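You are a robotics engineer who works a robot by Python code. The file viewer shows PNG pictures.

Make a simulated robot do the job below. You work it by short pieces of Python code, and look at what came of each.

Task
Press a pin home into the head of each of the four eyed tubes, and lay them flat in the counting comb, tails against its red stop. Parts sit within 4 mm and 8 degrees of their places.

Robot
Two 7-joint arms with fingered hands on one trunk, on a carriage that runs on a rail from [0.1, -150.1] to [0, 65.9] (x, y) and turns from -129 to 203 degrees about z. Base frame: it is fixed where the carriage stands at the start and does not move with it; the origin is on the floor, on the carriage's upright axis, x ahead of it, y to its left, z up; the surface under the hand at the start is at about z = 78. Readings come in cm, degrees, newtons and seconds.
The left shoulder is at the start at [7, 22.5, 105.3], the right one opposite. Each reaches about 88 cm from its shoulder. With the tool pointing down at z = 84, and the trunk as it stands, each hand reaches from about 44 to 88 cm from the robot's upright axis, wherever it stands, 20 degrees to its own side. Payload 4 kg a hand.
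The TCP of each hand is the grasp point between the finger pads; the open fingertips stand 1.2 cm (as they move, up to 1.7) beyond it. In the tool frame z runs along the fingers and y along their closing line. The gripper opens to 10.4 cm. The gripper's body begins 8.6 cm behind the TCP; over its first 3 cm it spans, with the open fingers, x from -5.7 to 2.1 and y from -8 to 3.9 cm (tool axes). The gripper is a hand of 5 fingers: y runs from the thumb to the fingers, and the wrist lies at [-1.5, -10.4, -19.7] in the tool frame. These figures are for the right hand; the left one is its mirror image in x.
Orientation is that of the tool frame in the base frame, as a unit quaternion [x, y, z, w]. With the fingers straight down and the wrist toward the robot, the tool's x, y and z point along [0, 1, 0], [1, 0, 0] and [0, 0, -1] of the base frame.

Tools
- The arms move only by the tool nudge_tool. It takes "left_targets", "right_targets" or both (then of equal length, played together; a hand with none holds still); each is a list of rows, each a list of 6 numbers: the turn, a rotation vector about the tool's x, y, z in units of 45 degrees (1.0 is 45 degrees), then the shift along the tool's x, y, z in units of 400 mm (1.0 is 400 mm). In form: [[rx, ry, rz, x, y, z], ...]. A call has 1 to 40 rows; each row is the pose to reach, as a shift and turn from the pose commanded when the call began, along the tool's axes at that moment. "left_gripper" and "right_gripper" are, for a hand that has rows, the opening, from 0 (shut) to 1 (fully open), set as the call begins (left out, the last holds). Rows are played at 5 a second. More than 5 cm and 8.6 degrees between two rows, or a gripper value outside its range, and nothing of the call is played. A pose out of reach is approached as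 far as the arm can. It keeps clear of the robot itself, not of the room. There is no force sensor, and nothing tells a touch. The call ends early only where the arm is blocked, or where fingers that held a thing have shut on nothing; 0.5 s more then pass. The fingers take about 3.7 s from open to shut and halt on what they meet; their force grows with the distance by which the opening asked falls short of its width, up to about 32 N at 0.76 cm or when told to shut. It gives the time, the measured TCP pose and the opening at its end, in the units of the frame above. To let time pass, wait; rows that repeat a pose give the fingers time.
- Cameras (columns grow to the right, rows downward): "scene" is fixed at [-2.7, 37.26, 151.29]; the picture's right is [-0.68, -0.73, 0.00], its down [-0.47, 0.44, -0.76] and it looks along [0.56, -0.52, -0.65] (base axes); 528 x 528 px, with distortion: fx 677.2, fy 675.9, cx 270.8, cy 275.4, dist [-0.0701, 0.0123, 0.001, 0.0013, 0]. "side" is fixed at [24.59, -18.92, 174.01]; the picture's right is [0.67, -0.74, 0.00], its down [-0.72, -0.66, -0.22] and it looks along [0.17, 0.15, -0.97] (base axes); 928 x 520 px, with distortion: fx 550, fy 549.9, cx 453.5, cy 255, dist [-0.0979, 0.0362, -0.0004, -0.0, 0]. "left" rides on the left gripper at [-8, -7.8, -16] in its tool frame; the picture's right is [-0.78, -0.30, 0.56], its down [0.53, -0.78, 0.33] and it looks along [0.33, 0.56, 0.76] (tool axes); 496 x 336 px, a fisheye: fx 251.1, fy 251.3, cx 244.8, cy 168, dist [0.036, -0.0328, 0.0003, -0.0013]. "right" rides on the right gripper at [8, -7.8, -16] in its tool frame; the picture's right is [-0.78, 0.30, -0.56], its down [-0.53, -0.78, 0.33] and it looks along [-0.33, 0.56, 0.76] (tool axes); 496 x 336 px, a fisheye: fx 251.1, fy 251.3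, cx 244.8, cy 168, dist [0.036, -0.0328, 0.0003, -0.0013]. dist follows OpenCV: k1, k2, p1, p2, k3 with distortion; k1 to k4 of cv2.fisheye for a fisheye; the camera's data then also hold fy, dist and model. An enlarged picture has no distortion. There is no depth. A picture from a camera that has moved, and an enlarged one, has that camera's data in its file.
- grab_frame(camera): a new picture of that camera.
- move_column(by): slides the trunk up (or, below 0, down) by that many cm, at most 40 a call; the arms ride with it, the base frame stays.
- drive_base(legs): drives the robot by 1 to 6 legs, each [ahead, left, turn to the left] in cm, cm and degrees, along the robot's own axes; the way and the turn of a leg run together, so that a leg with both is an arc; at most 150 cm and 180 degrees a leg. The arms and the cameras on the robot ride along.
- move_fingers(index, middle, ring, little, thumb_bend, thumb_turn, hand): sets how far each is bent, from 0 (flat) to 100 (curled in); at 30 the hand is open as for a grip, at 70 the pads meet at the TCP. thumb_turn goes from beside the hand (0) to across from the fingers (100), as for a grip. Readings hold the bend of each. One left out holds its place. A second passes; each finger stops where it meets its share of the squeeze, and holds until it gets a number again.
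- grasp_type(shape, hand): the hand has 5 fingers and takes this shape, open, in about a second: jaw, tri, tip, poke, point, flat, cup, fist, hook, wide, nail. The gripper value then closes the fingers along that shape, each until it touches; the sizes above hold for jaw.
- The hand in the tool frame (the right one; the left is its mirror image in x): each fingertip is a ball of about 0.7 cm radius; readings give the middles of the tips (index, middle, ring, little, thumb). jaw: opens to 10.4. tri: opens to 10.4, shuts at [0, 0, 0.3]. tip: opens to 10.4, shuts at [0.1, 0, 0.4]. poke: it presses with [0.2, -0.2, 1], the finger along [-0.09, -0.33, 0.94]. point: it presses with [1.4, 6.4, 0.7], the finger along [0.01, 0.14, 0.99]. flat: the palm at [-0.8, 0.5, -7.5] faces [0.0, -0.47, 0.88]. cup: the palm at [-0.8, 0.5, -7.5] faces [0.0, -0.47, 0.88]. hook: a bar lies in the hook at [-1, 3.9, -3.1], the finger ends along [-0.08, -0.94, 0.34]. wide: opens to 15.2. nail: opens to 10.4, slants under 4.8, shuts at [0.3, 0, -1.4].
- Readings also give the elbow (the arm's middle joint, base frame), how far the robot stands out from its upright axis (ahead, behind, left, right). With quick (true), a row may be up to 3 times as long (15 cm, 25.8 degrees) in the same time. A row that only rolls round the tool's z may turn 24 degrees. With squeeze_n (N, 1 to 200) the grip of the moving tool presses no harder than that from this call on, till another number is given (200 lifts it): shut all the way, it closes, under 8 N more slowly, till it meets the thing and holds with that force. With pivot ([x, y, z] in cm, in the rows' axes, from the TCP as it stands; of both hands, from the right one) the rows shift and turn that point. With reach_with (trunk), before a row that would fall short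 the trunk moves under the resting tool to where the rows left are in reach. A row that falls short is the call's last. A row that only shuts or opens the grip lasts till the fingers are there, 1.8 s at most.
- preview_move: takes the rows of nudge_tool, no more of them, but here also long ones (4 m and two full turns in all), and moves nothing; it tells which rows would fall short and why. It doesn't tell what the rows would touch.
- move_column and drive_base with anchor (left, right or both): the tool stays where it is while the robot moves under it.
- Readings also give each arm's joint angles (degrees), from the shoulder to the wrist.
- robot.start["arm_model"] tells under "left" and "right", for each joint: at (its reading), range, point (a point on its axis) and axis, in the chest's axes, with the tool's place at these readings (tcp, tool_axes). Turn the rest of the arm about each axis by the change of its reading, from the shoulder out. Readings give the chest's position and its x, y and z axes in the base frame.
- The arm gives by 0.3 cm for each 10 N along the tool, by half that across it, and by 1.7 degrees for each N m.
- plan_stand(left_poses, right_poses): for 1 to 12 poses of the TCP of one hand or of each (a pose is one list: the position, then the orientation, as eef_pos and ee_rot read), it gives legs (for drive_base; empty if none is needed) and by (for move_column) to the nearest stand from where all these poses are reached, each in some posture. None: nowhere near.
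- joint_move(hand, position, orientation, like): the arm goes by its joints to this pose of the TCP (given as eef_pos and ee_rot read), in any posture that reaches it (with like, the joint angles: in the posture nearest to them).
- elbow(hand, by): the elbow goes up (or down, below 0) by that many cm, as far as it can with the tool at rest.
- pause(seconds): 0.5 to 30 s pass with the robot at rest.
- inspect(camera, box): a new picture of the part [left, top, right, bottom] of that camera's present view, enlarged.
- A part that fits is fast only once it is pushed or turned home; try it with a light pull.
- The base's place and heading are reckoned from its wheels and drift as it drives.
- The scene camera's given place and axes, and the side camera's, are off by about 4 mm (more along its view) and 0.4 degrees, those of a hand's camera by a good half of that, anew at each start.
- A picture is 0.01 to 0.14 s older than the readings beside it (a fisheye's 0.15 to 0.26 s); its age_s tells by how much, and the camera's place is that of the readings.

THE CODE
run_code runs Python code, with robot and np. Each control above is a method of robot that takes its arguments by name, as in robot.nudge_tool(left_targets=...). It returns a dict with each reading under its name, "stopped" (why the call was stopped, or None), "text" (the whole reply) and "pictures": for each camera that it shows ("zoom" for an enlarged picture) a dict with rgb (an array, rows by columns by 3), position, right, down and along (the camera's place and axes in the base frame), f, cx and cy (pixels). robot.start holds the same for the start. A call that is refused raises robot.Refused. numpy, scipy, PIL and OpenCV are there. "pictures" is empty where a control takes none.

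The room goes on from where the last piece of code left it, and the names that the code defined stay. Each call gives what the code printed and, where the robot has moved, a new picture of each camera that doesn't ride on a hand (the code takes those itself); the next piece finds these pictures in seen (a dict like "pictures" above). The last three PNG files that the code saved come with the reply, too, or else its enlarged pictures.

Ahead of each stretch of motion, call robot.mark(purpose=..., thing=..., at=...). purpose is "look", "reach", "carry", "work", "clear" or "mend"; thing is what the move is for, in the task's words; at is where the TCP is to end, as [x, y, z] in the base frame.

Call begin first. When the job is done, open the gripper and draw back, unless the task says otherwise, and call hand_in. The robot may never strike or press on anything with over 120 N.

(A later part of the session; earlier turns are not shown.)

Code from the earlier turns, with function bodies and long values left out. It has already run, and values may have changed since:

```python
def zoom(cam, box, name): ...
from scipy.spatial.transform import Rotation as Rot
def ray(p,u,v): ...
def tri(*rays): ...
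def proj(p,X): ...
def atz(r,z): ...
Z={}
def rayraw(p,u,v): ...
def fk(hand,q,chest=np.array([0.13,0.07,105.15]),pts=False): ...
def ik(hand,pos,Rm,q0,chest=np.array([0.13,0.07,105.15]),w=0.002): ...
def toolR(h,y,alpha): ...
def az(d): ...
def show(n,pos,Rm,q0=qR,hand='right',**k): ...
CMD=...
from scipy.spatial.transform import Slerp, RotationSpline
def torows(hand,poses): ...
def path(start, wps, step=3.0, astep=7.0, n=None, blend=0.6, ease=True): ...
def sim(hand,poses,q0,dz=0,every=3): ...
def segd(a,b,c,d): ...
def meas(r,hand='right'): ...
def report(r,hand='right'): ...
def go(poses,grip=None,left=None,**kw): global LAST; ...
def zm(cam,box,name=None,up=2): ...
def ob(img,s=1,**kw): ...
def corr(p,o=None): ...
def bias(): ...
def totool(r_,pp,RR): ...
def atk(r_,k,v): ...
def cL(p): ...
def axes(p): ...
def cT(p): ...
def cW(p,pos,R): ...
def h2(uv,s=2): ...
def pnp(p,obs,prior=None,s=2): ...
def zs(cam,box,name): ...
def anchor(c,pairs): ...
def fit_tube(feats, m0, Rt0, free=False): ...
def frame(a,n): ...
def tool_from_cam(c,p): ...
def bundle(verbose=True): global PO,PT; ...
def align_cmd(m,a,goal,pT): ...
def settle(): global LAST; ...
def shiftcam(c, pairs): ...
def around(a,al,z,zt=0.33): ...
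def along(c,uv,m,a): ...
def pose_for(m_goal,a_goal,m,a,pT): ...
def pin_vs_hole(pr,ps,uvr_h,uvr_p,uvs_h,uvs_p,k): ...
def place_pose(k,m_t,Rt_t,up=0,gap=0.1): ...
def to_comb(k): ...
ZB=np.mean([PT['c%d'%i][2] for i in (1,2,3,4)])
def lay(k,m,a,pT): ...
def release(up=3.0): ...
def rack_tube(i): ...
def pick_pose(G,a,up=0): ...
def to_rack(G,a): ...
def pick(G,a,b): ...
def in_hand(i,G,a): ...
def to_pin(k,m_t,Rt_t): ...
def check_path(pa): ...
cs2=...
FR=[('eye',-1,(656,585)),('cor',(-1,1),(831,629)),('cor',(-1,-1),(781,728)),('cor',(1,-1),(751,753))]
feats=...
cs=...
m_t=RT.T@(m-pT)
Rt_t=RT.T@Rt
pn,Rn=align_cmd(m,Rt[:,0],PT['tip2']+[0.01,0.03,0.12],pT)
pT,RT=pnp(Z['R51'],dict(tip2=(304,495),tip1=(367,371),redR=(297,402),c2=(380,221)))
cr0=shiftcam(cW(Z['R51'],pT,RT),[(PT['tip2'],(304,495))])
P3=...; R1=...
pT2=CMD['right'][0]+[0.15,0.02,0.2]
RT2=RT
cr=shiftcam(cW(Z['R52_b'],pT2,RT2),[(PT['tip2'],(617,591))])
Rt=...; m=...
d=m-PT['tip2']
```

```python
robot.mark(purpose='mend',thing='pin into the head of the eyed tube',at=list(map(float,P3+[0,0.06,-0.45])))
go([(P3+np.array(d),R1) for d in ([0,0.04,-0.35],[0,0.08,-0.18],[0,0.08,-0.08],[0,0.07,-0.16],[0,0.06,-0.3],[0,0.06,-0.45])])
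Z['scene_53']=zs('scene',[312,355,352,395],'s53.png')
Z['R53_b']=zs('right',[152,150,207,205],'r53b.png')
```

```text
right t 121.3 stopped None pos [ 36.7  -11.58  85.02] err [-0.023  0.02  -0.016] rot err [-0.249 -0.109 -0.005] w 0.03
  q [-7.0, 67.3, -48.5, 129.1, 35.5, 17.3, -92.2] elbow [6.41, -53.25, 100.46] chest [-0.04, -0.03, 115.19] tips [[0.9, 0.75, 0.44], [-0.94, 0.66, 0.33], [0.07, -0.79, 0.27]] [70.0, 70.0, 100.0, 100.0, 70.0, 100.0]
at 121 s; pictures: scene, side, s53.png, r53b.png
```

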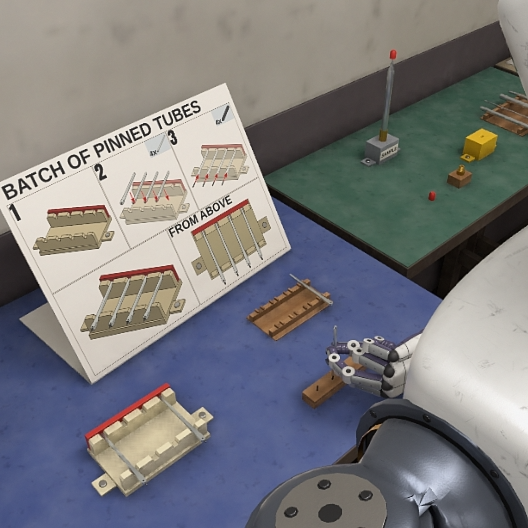

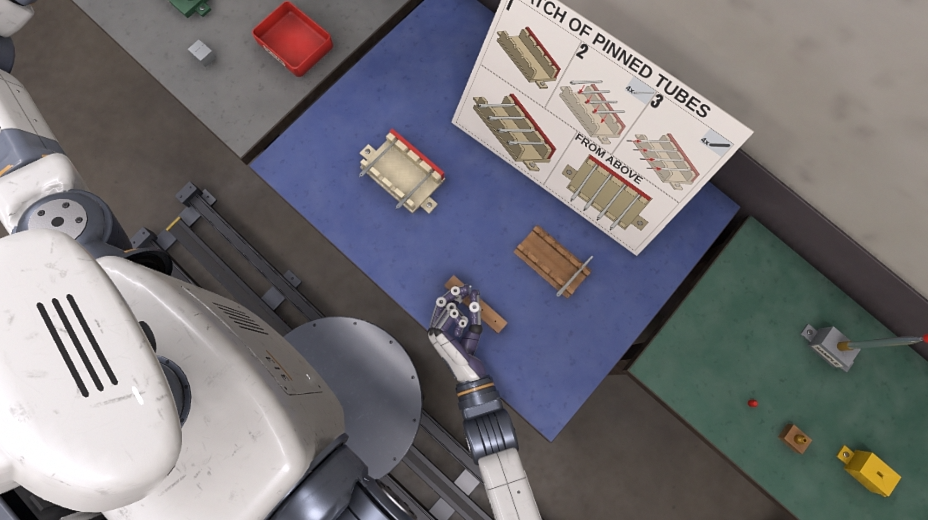

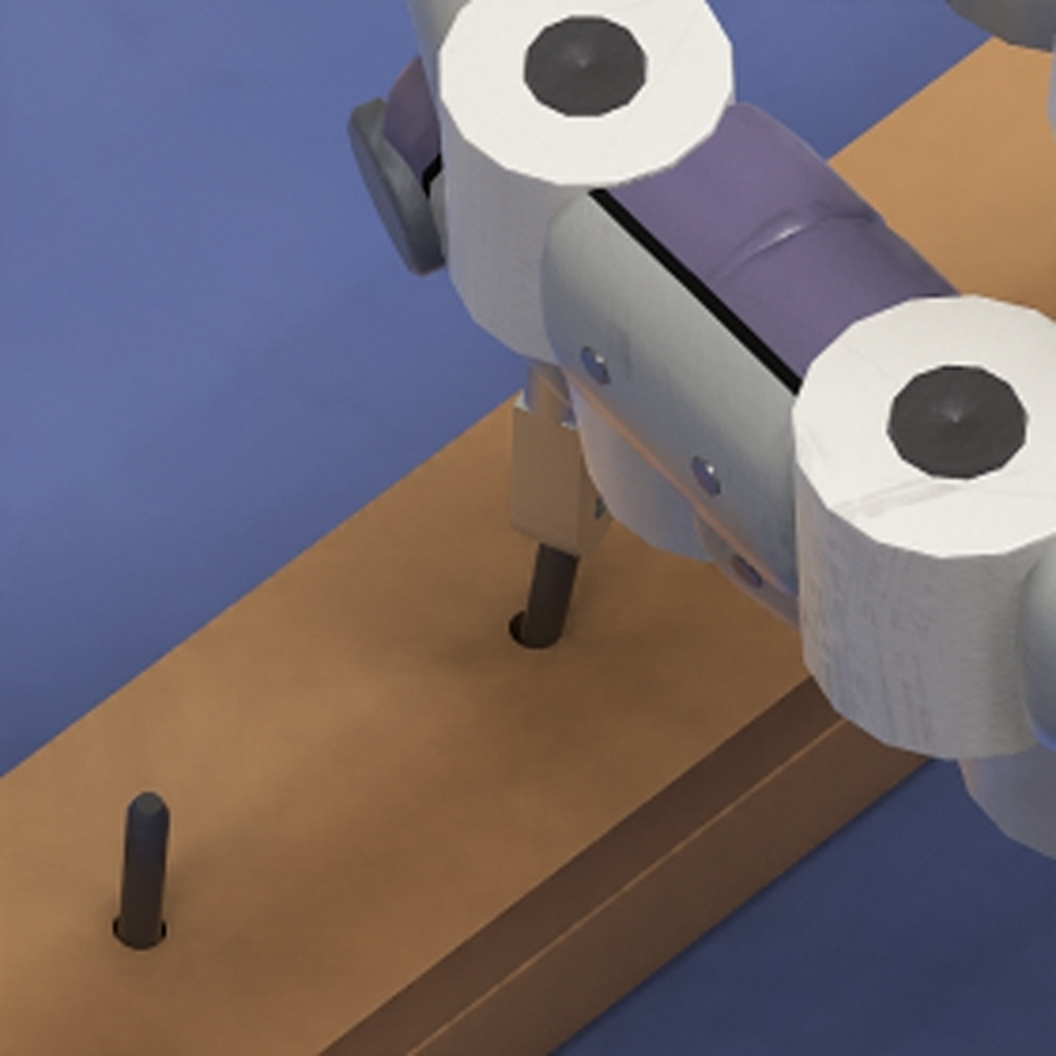

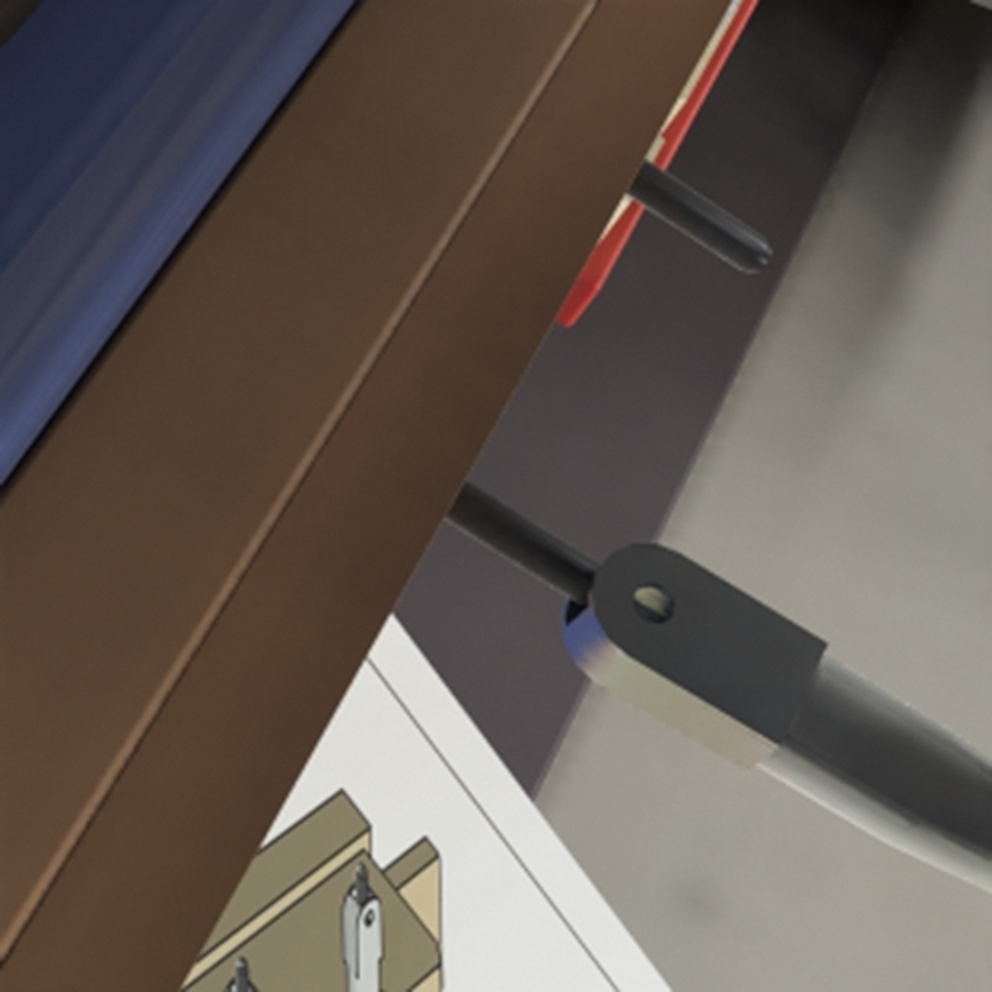

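```python
P3=P3+[0.045,0.11,0]
robot.mark(purpose='work',thing='pin into the head of the eyed tube',at=list(map(float,P3-[0,0,1.55])))
go([(P3-[0,0,z],R1) for z in (0.6,0.85,1.1,1.35,1.55)])
Z['scene_54']=zs('scene',[312,355,352,395],'s54.png')
Z['R54_b']=zs('right',[152,150,207,205],'r54b.png')
```

```text
right t 122.8 stopped None pos [ 36.8  -11.65  84.07] err [ 0.032 -0.1    0.134] rot err [ 0.039 -0.301  0.06 ] w 0.02
  q [-6.0, 66.3, -50.1, 127.3, 33.9, 18.4, -91.5] elbow [6.43, -52.83, 99.92] chest [-0.08, -0.01, 115.19] tips [[0.9, 0.75, 0.44], [-0.94, 0.66, 0.33], [-0.12, -0.82, 0.39]] [70.0, 70.0, 100.0, 100.0, 70.0, 100.0]
at 123 s; pictures: scene, side, s54.png, r54b.png
```

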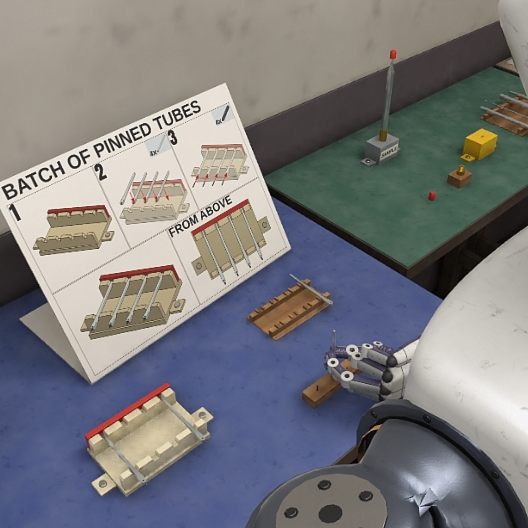

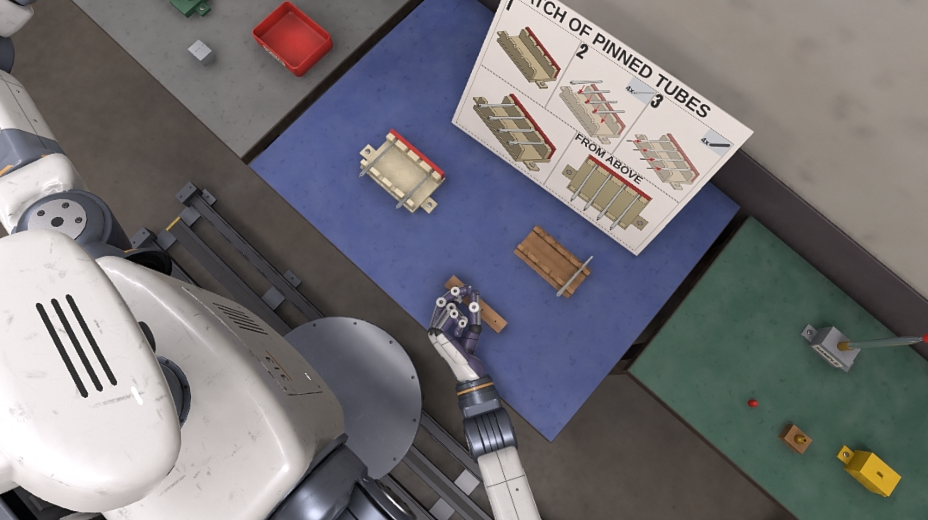

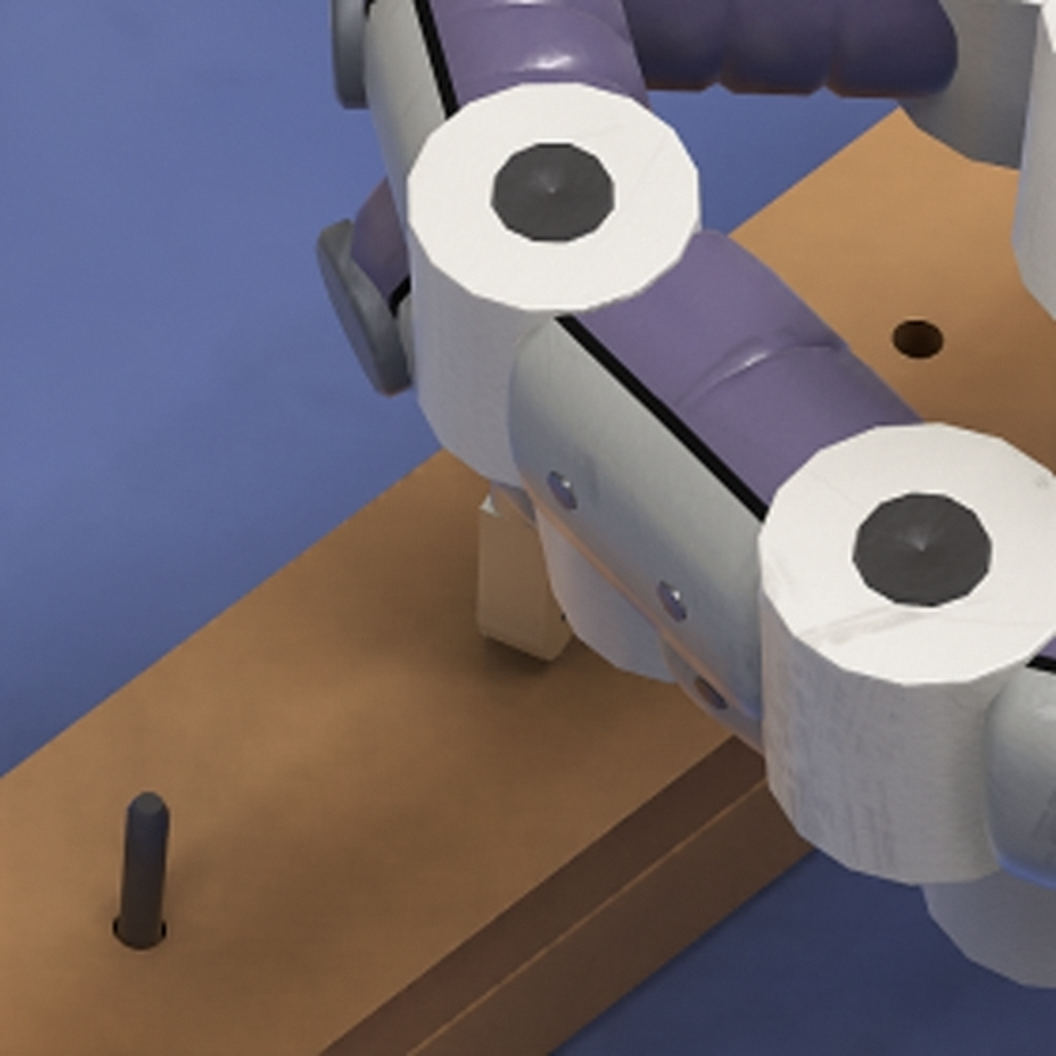

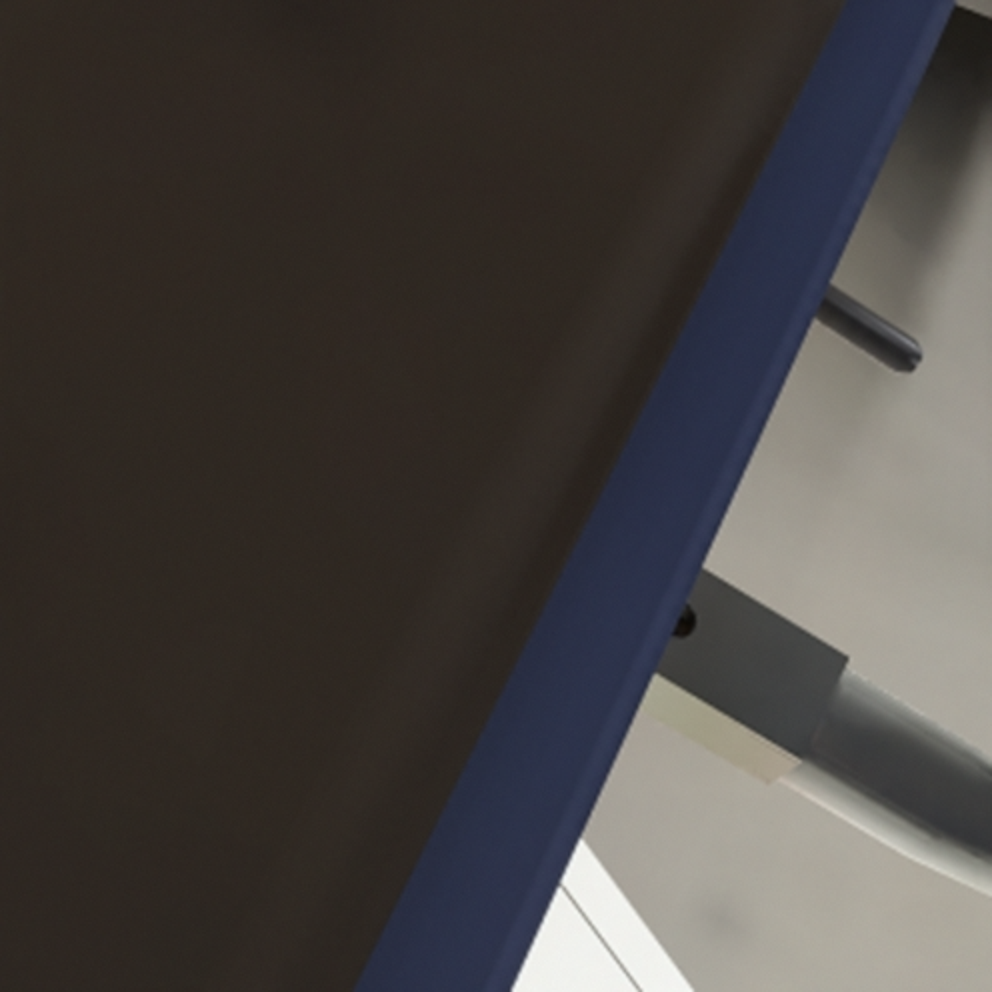

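```python
R2=Slerp([0,1],Rot.from_matrix([R1,toolR([0,0,-1],az(112),2)]))(0.55).as_matrix()
side=np.array([0,1.2,0])
robot.mark(purpose='work',thing='pin into the head of the eyed tube',at=list(map(float,P3+side-[0,0,0.15])))
go([(P3-[0,0,z],R1) for z in (1.2,0.8,0.4,0.1)]+[(P3+side*f-[0,0,z],R2) for f,z in ((0.35,0),(0.8,0.02),(1,0.15))])
Z['scene_55']=zs('scene',[290,305,380,395],'s55.png')
Z['R55']=zs('right',[140,100,300,260],'r55.png')
Z['R55_b']=zs('right',[152,150,207,205],'r55b.png')
```

```text
right t 124.5 stopped None pos [ 36.7  -10.4   85.26] err [-0.068 -0.05  -0.076] rot err [ 0.004 -0.075 -0.046] w 0.08
  q [-6.9, 64.7, -48.4, 129.3, 34.9, 16.0, -92.1] elbow [6.25, -52.59, 99.27] chest [-0.04, -0.03, 115.19] tips [[0.9, 0.75, 0.44], [-0.86, 0.61, 0.38], [0.08, -0.89, 0.27]] [70.0, 70.0, 100.0, 100.0, 69.0, 100.0]
at 125 s; pictures: scene, side, s55.png, r55.png, r55b.png
```

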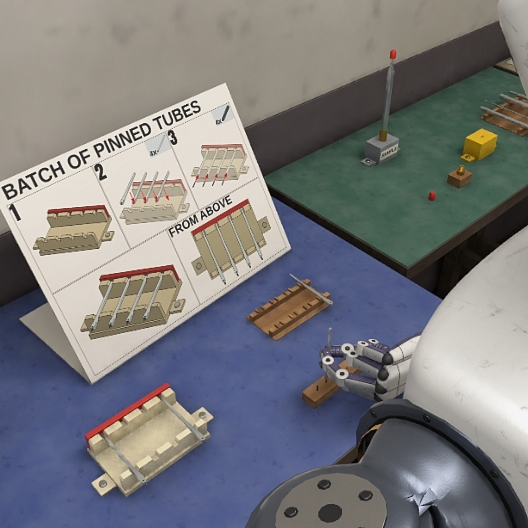

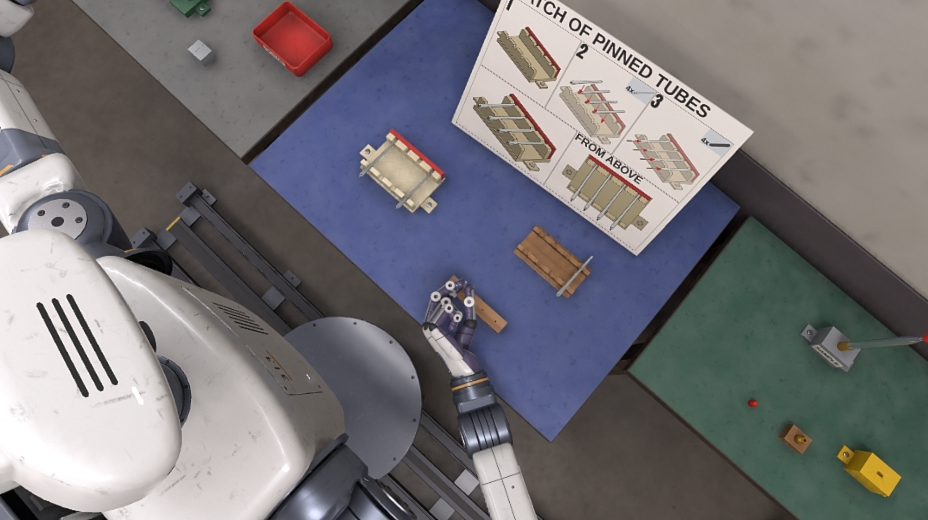

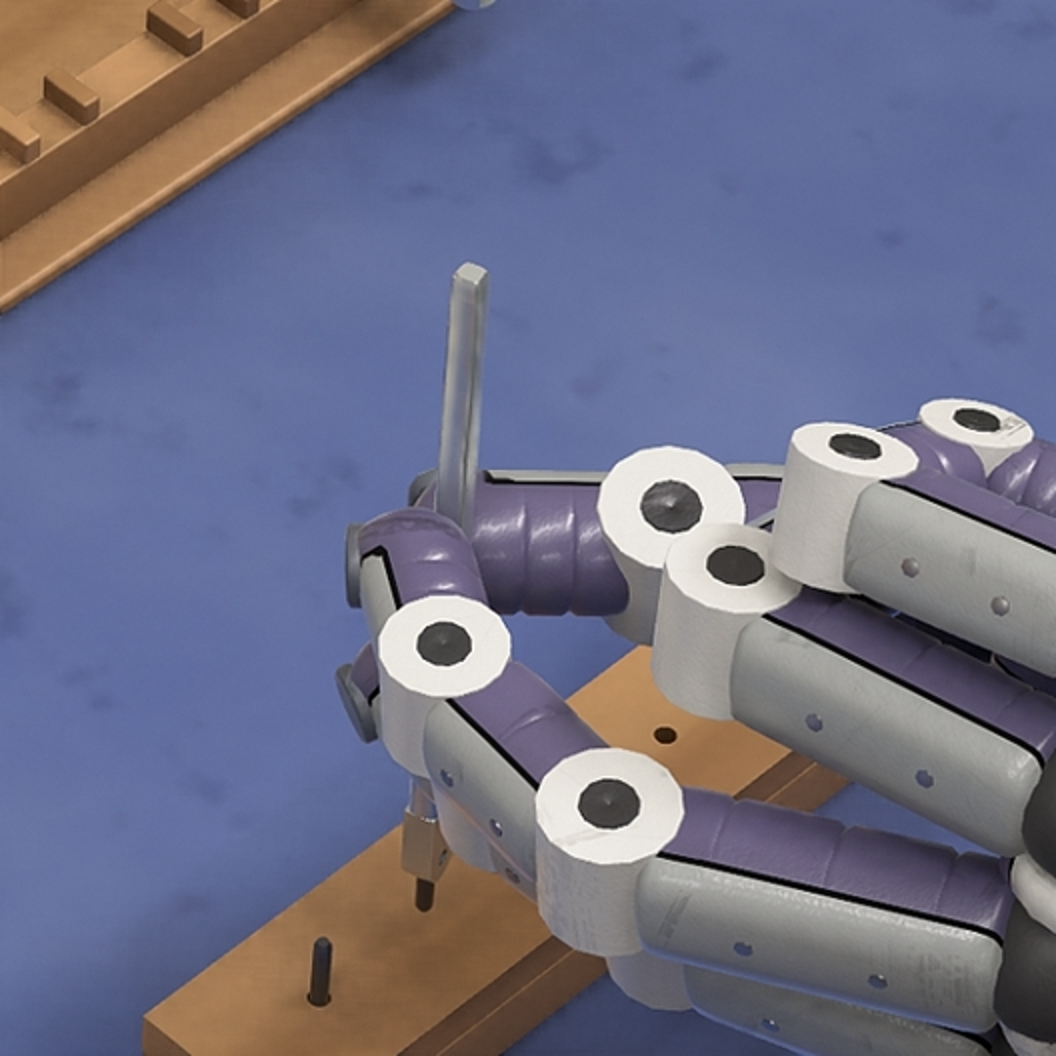

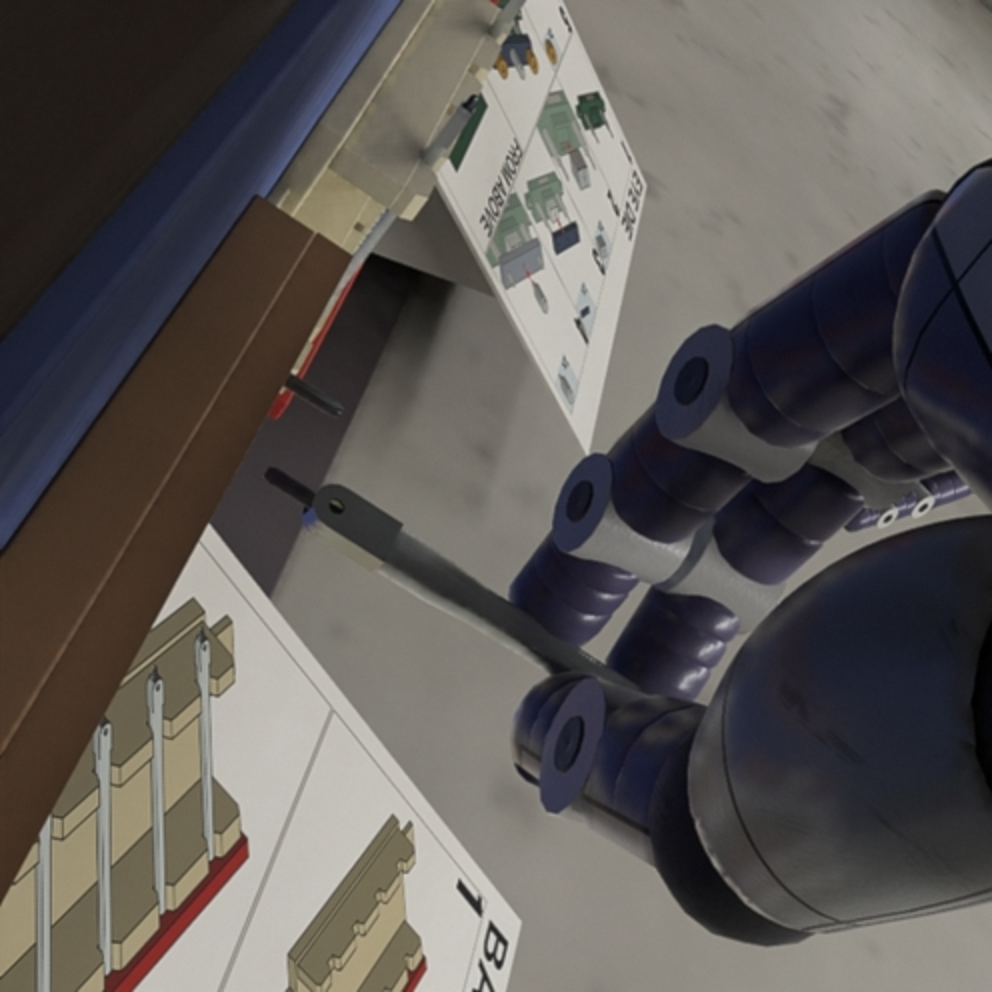

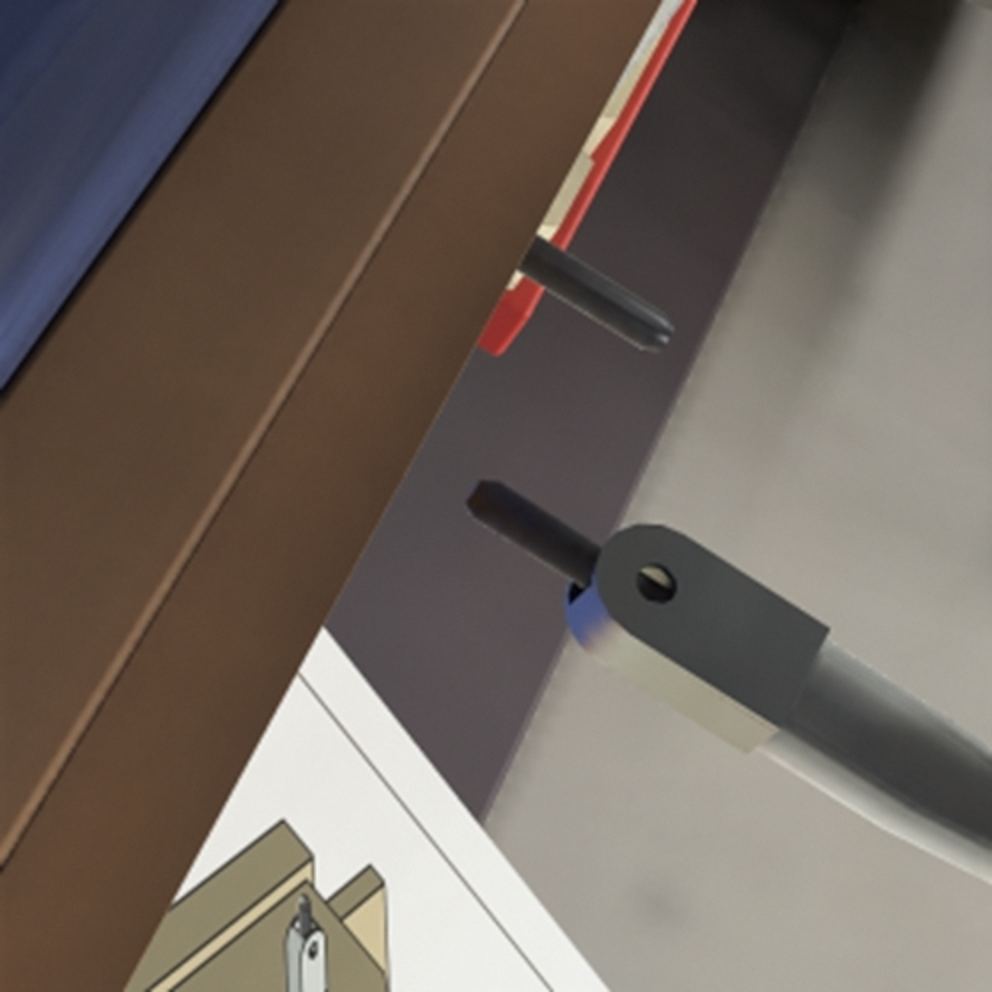

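```python
pT,RT=pnp(Z['R55'],dict(tip1=(341,412),redR=(277,419),c2=(353,254)))
cr=shiftcam(cW(Z['R55_b'],pT,RT),[(PT['tip1'],(669,341))])
cr0=shiftcam(cW(Z['R55'],pT,RT),[(PT['tip1'],(341,412))])
feats=[(cr,'eye',-1,(656,583)),(cr,'cor',(-1,1),(831,628)),(cr,'cor',(-1,-1),(781,728)),(cr,'cor',(1,-1),(751,753)),(cr0,'line',0,(490,620)),(cs2,'tail',0,(470,272)),(cs2,'eye',-1,(442,858)),(cs2,'cor',(1,1),(405,813)),(cs2,'cor',(-1,1),(433,824))]
m,Rt=fit_tube(feats,pT+RT@m_t,RT@Rt_t)
pr=-along(cr,(473,492),m,Rt[:,0]);gap=m[2]-pr-ZB;print('protrusion',pr,'gap',gap)
if 0.2<gap<0.5 and Rt[2,0]>0.999:
    R1=CMD['right'][1];pc=CMD['right'][0]-[0,0,gap-0.02]
    robot.mark(purpose='work',thing='pin home into the head of the eyed tube',at=list(map(float,pc-[0,0,0.72])))
    go([(pc-[0,0,z],R1) for z in (-0.1,0.15,0.36,0.56,0.72)])
    Z['scene_56']=zs('scene',[312,355,352,395],'s56.png')
    Z['R56_b']=zs('right',[152,150,207,205],'r56b.png')
```

```text
pnp [ 0.188 -0.141  0.078 -0.103  0.063 -0.015] res 0.11891554963617068
shift [-0.008  0.009 -0.018] [array([-0., -0.])]
shift [ 0.002 -0.001 -0.   ] [array([-0., -0.])]
res [-1.4 -0.8 -0.6 -2.  -0.8 -1.9 -0.4 -3.8  6.  -0.3 -1.6  0.6 -7.8  0.8 -7.2  1.8 -7.4] 
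mouth [ 37.073 -10.346  80.773] axis [0.009 0.002 1.   ] n [ 0.933  0.36  -0.009]
protrusion 0.6594121514753161 gap 0.46547676820478046
right t 126.0 stopped None pos [ 36.76 -10.3   84.34] err [-0.008  0.05   0.17 ] rot err [ 0.417 -0.488  0.113] w 0.03
  q [-4.6, 64.1, -51.7, 127.2, 35.5, 17.9, -93.3] elbow [7.07, -52.28, 98.94] chest [0.04, 0.15, 115.34] tips [[0.9, 0.75, 0.44], [-0.86, 0.61, 0.38], [-0.13, -0.88, 0.33]] [70.0, 70.0, 100.0, 100.0, 70.0, 100.0]
at 126 s; pictures: scene, side, s56.png, r56b.png
```

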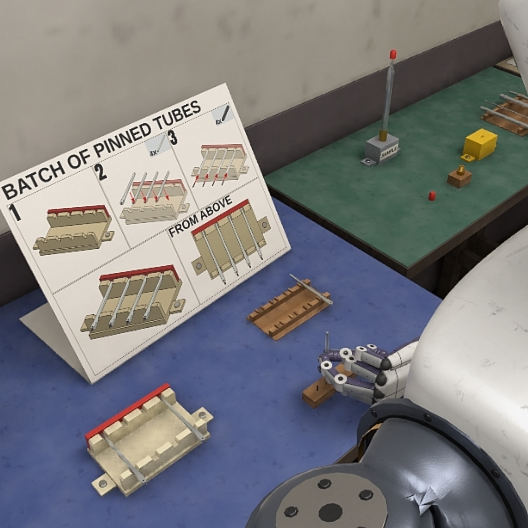

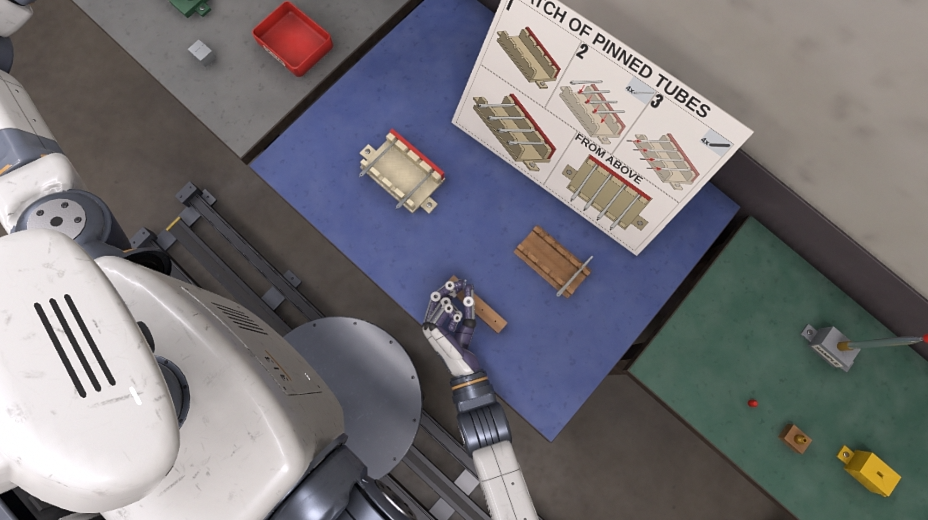

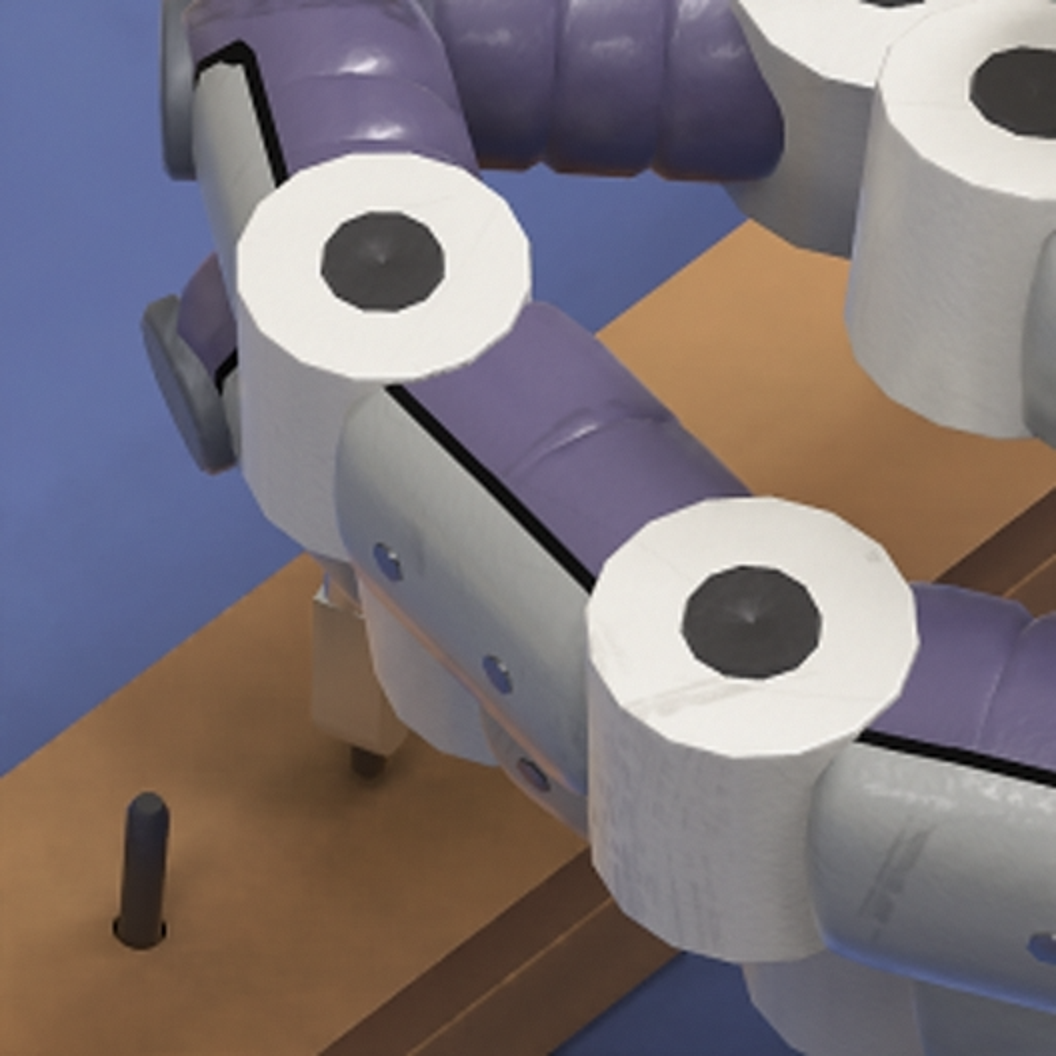

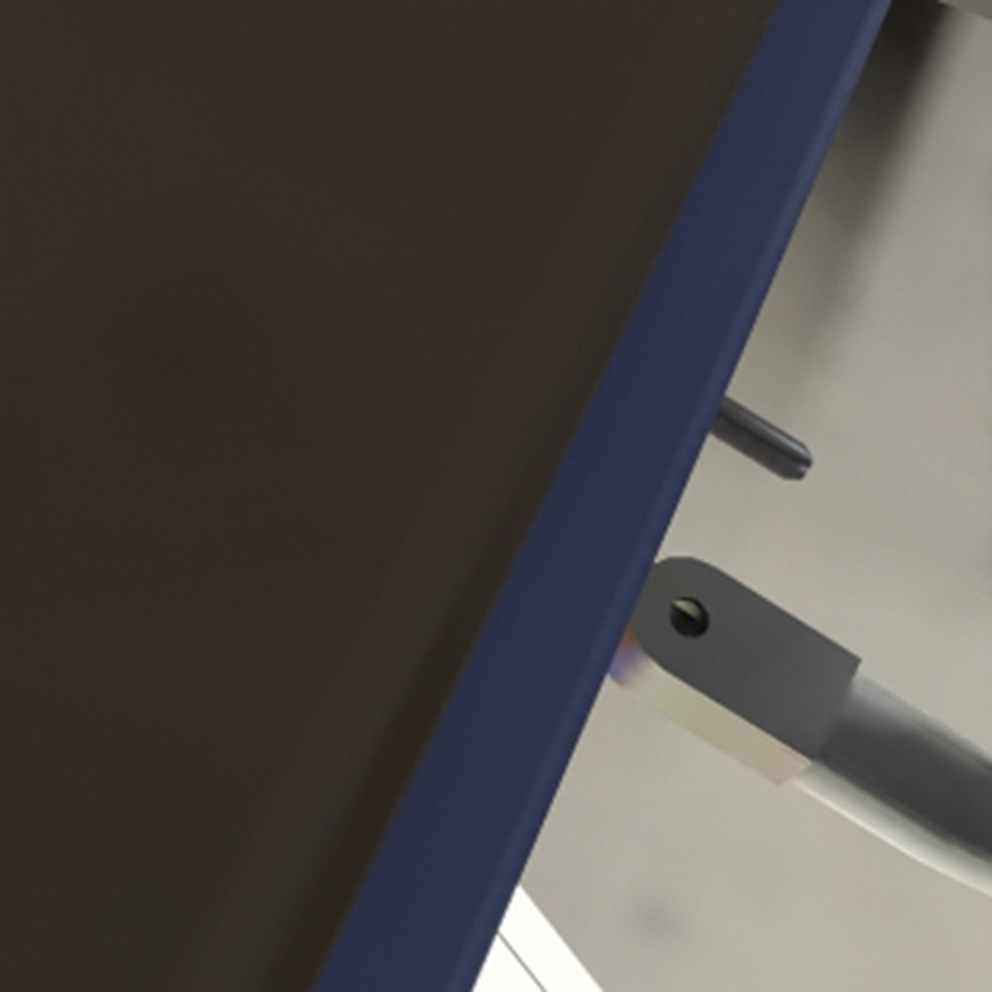

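```python
go([(pc+[0,0,z],R1) for z in (-0.85,-0.85,-0.4,0.2,0.8,1.3)]);settle()
Z['scene_57']=zs('scene',[290,305,380,395],'s57.png')
Z['R57']=zs('right',[140,100,300,260],'r57.png')
Z['R57_b']=zs('right',[152,150,207,205],'r57b.png')
```

```text
right t 127.6 stopped None pos [ 36.86 -10.21  86.14] err [ 0.092  0.14  -0.05 ] rot err [ 0.244 -0.028  0.029] w 0.03
  q [-6.4, 65.5, -48.5, 130.5, 37.5, 15.5, -93.9] elbow [6.66, -52.9, 99.75] chest [0.08, 0.13, 115.33] tips [[0.9, 0.75, 0.44], [-0.86, 0.61, 0.38], [0.13, -0.88, 0.23]] [70.0, 70.0, 100.0, 100.0, 70.0, 100.0]
right t 128.1 stopped None pos [ 36.87 -10.22  86.12] err [ 0.102  0.13  -0.07 ] rot err [ 0.244 -0.028  0.029] w 0.03
  q [-6.4, 65.5, -48.5, 130.4, 37.4, 15.5, -93.9] elbow [6.66, -52.9, 99.75] chest [0.08, 0.13, 115.33] tips [[0.9, 0.75, 0.44], [-0.86, 0.61, 0.38], [0.13, -0.88, 0.23]] [70.0, 70.0, 100.0, 100.0, 70.0, 100.0]
at 128 s; pictures: scene, side, s57.png, r57.png, r57b.png
```

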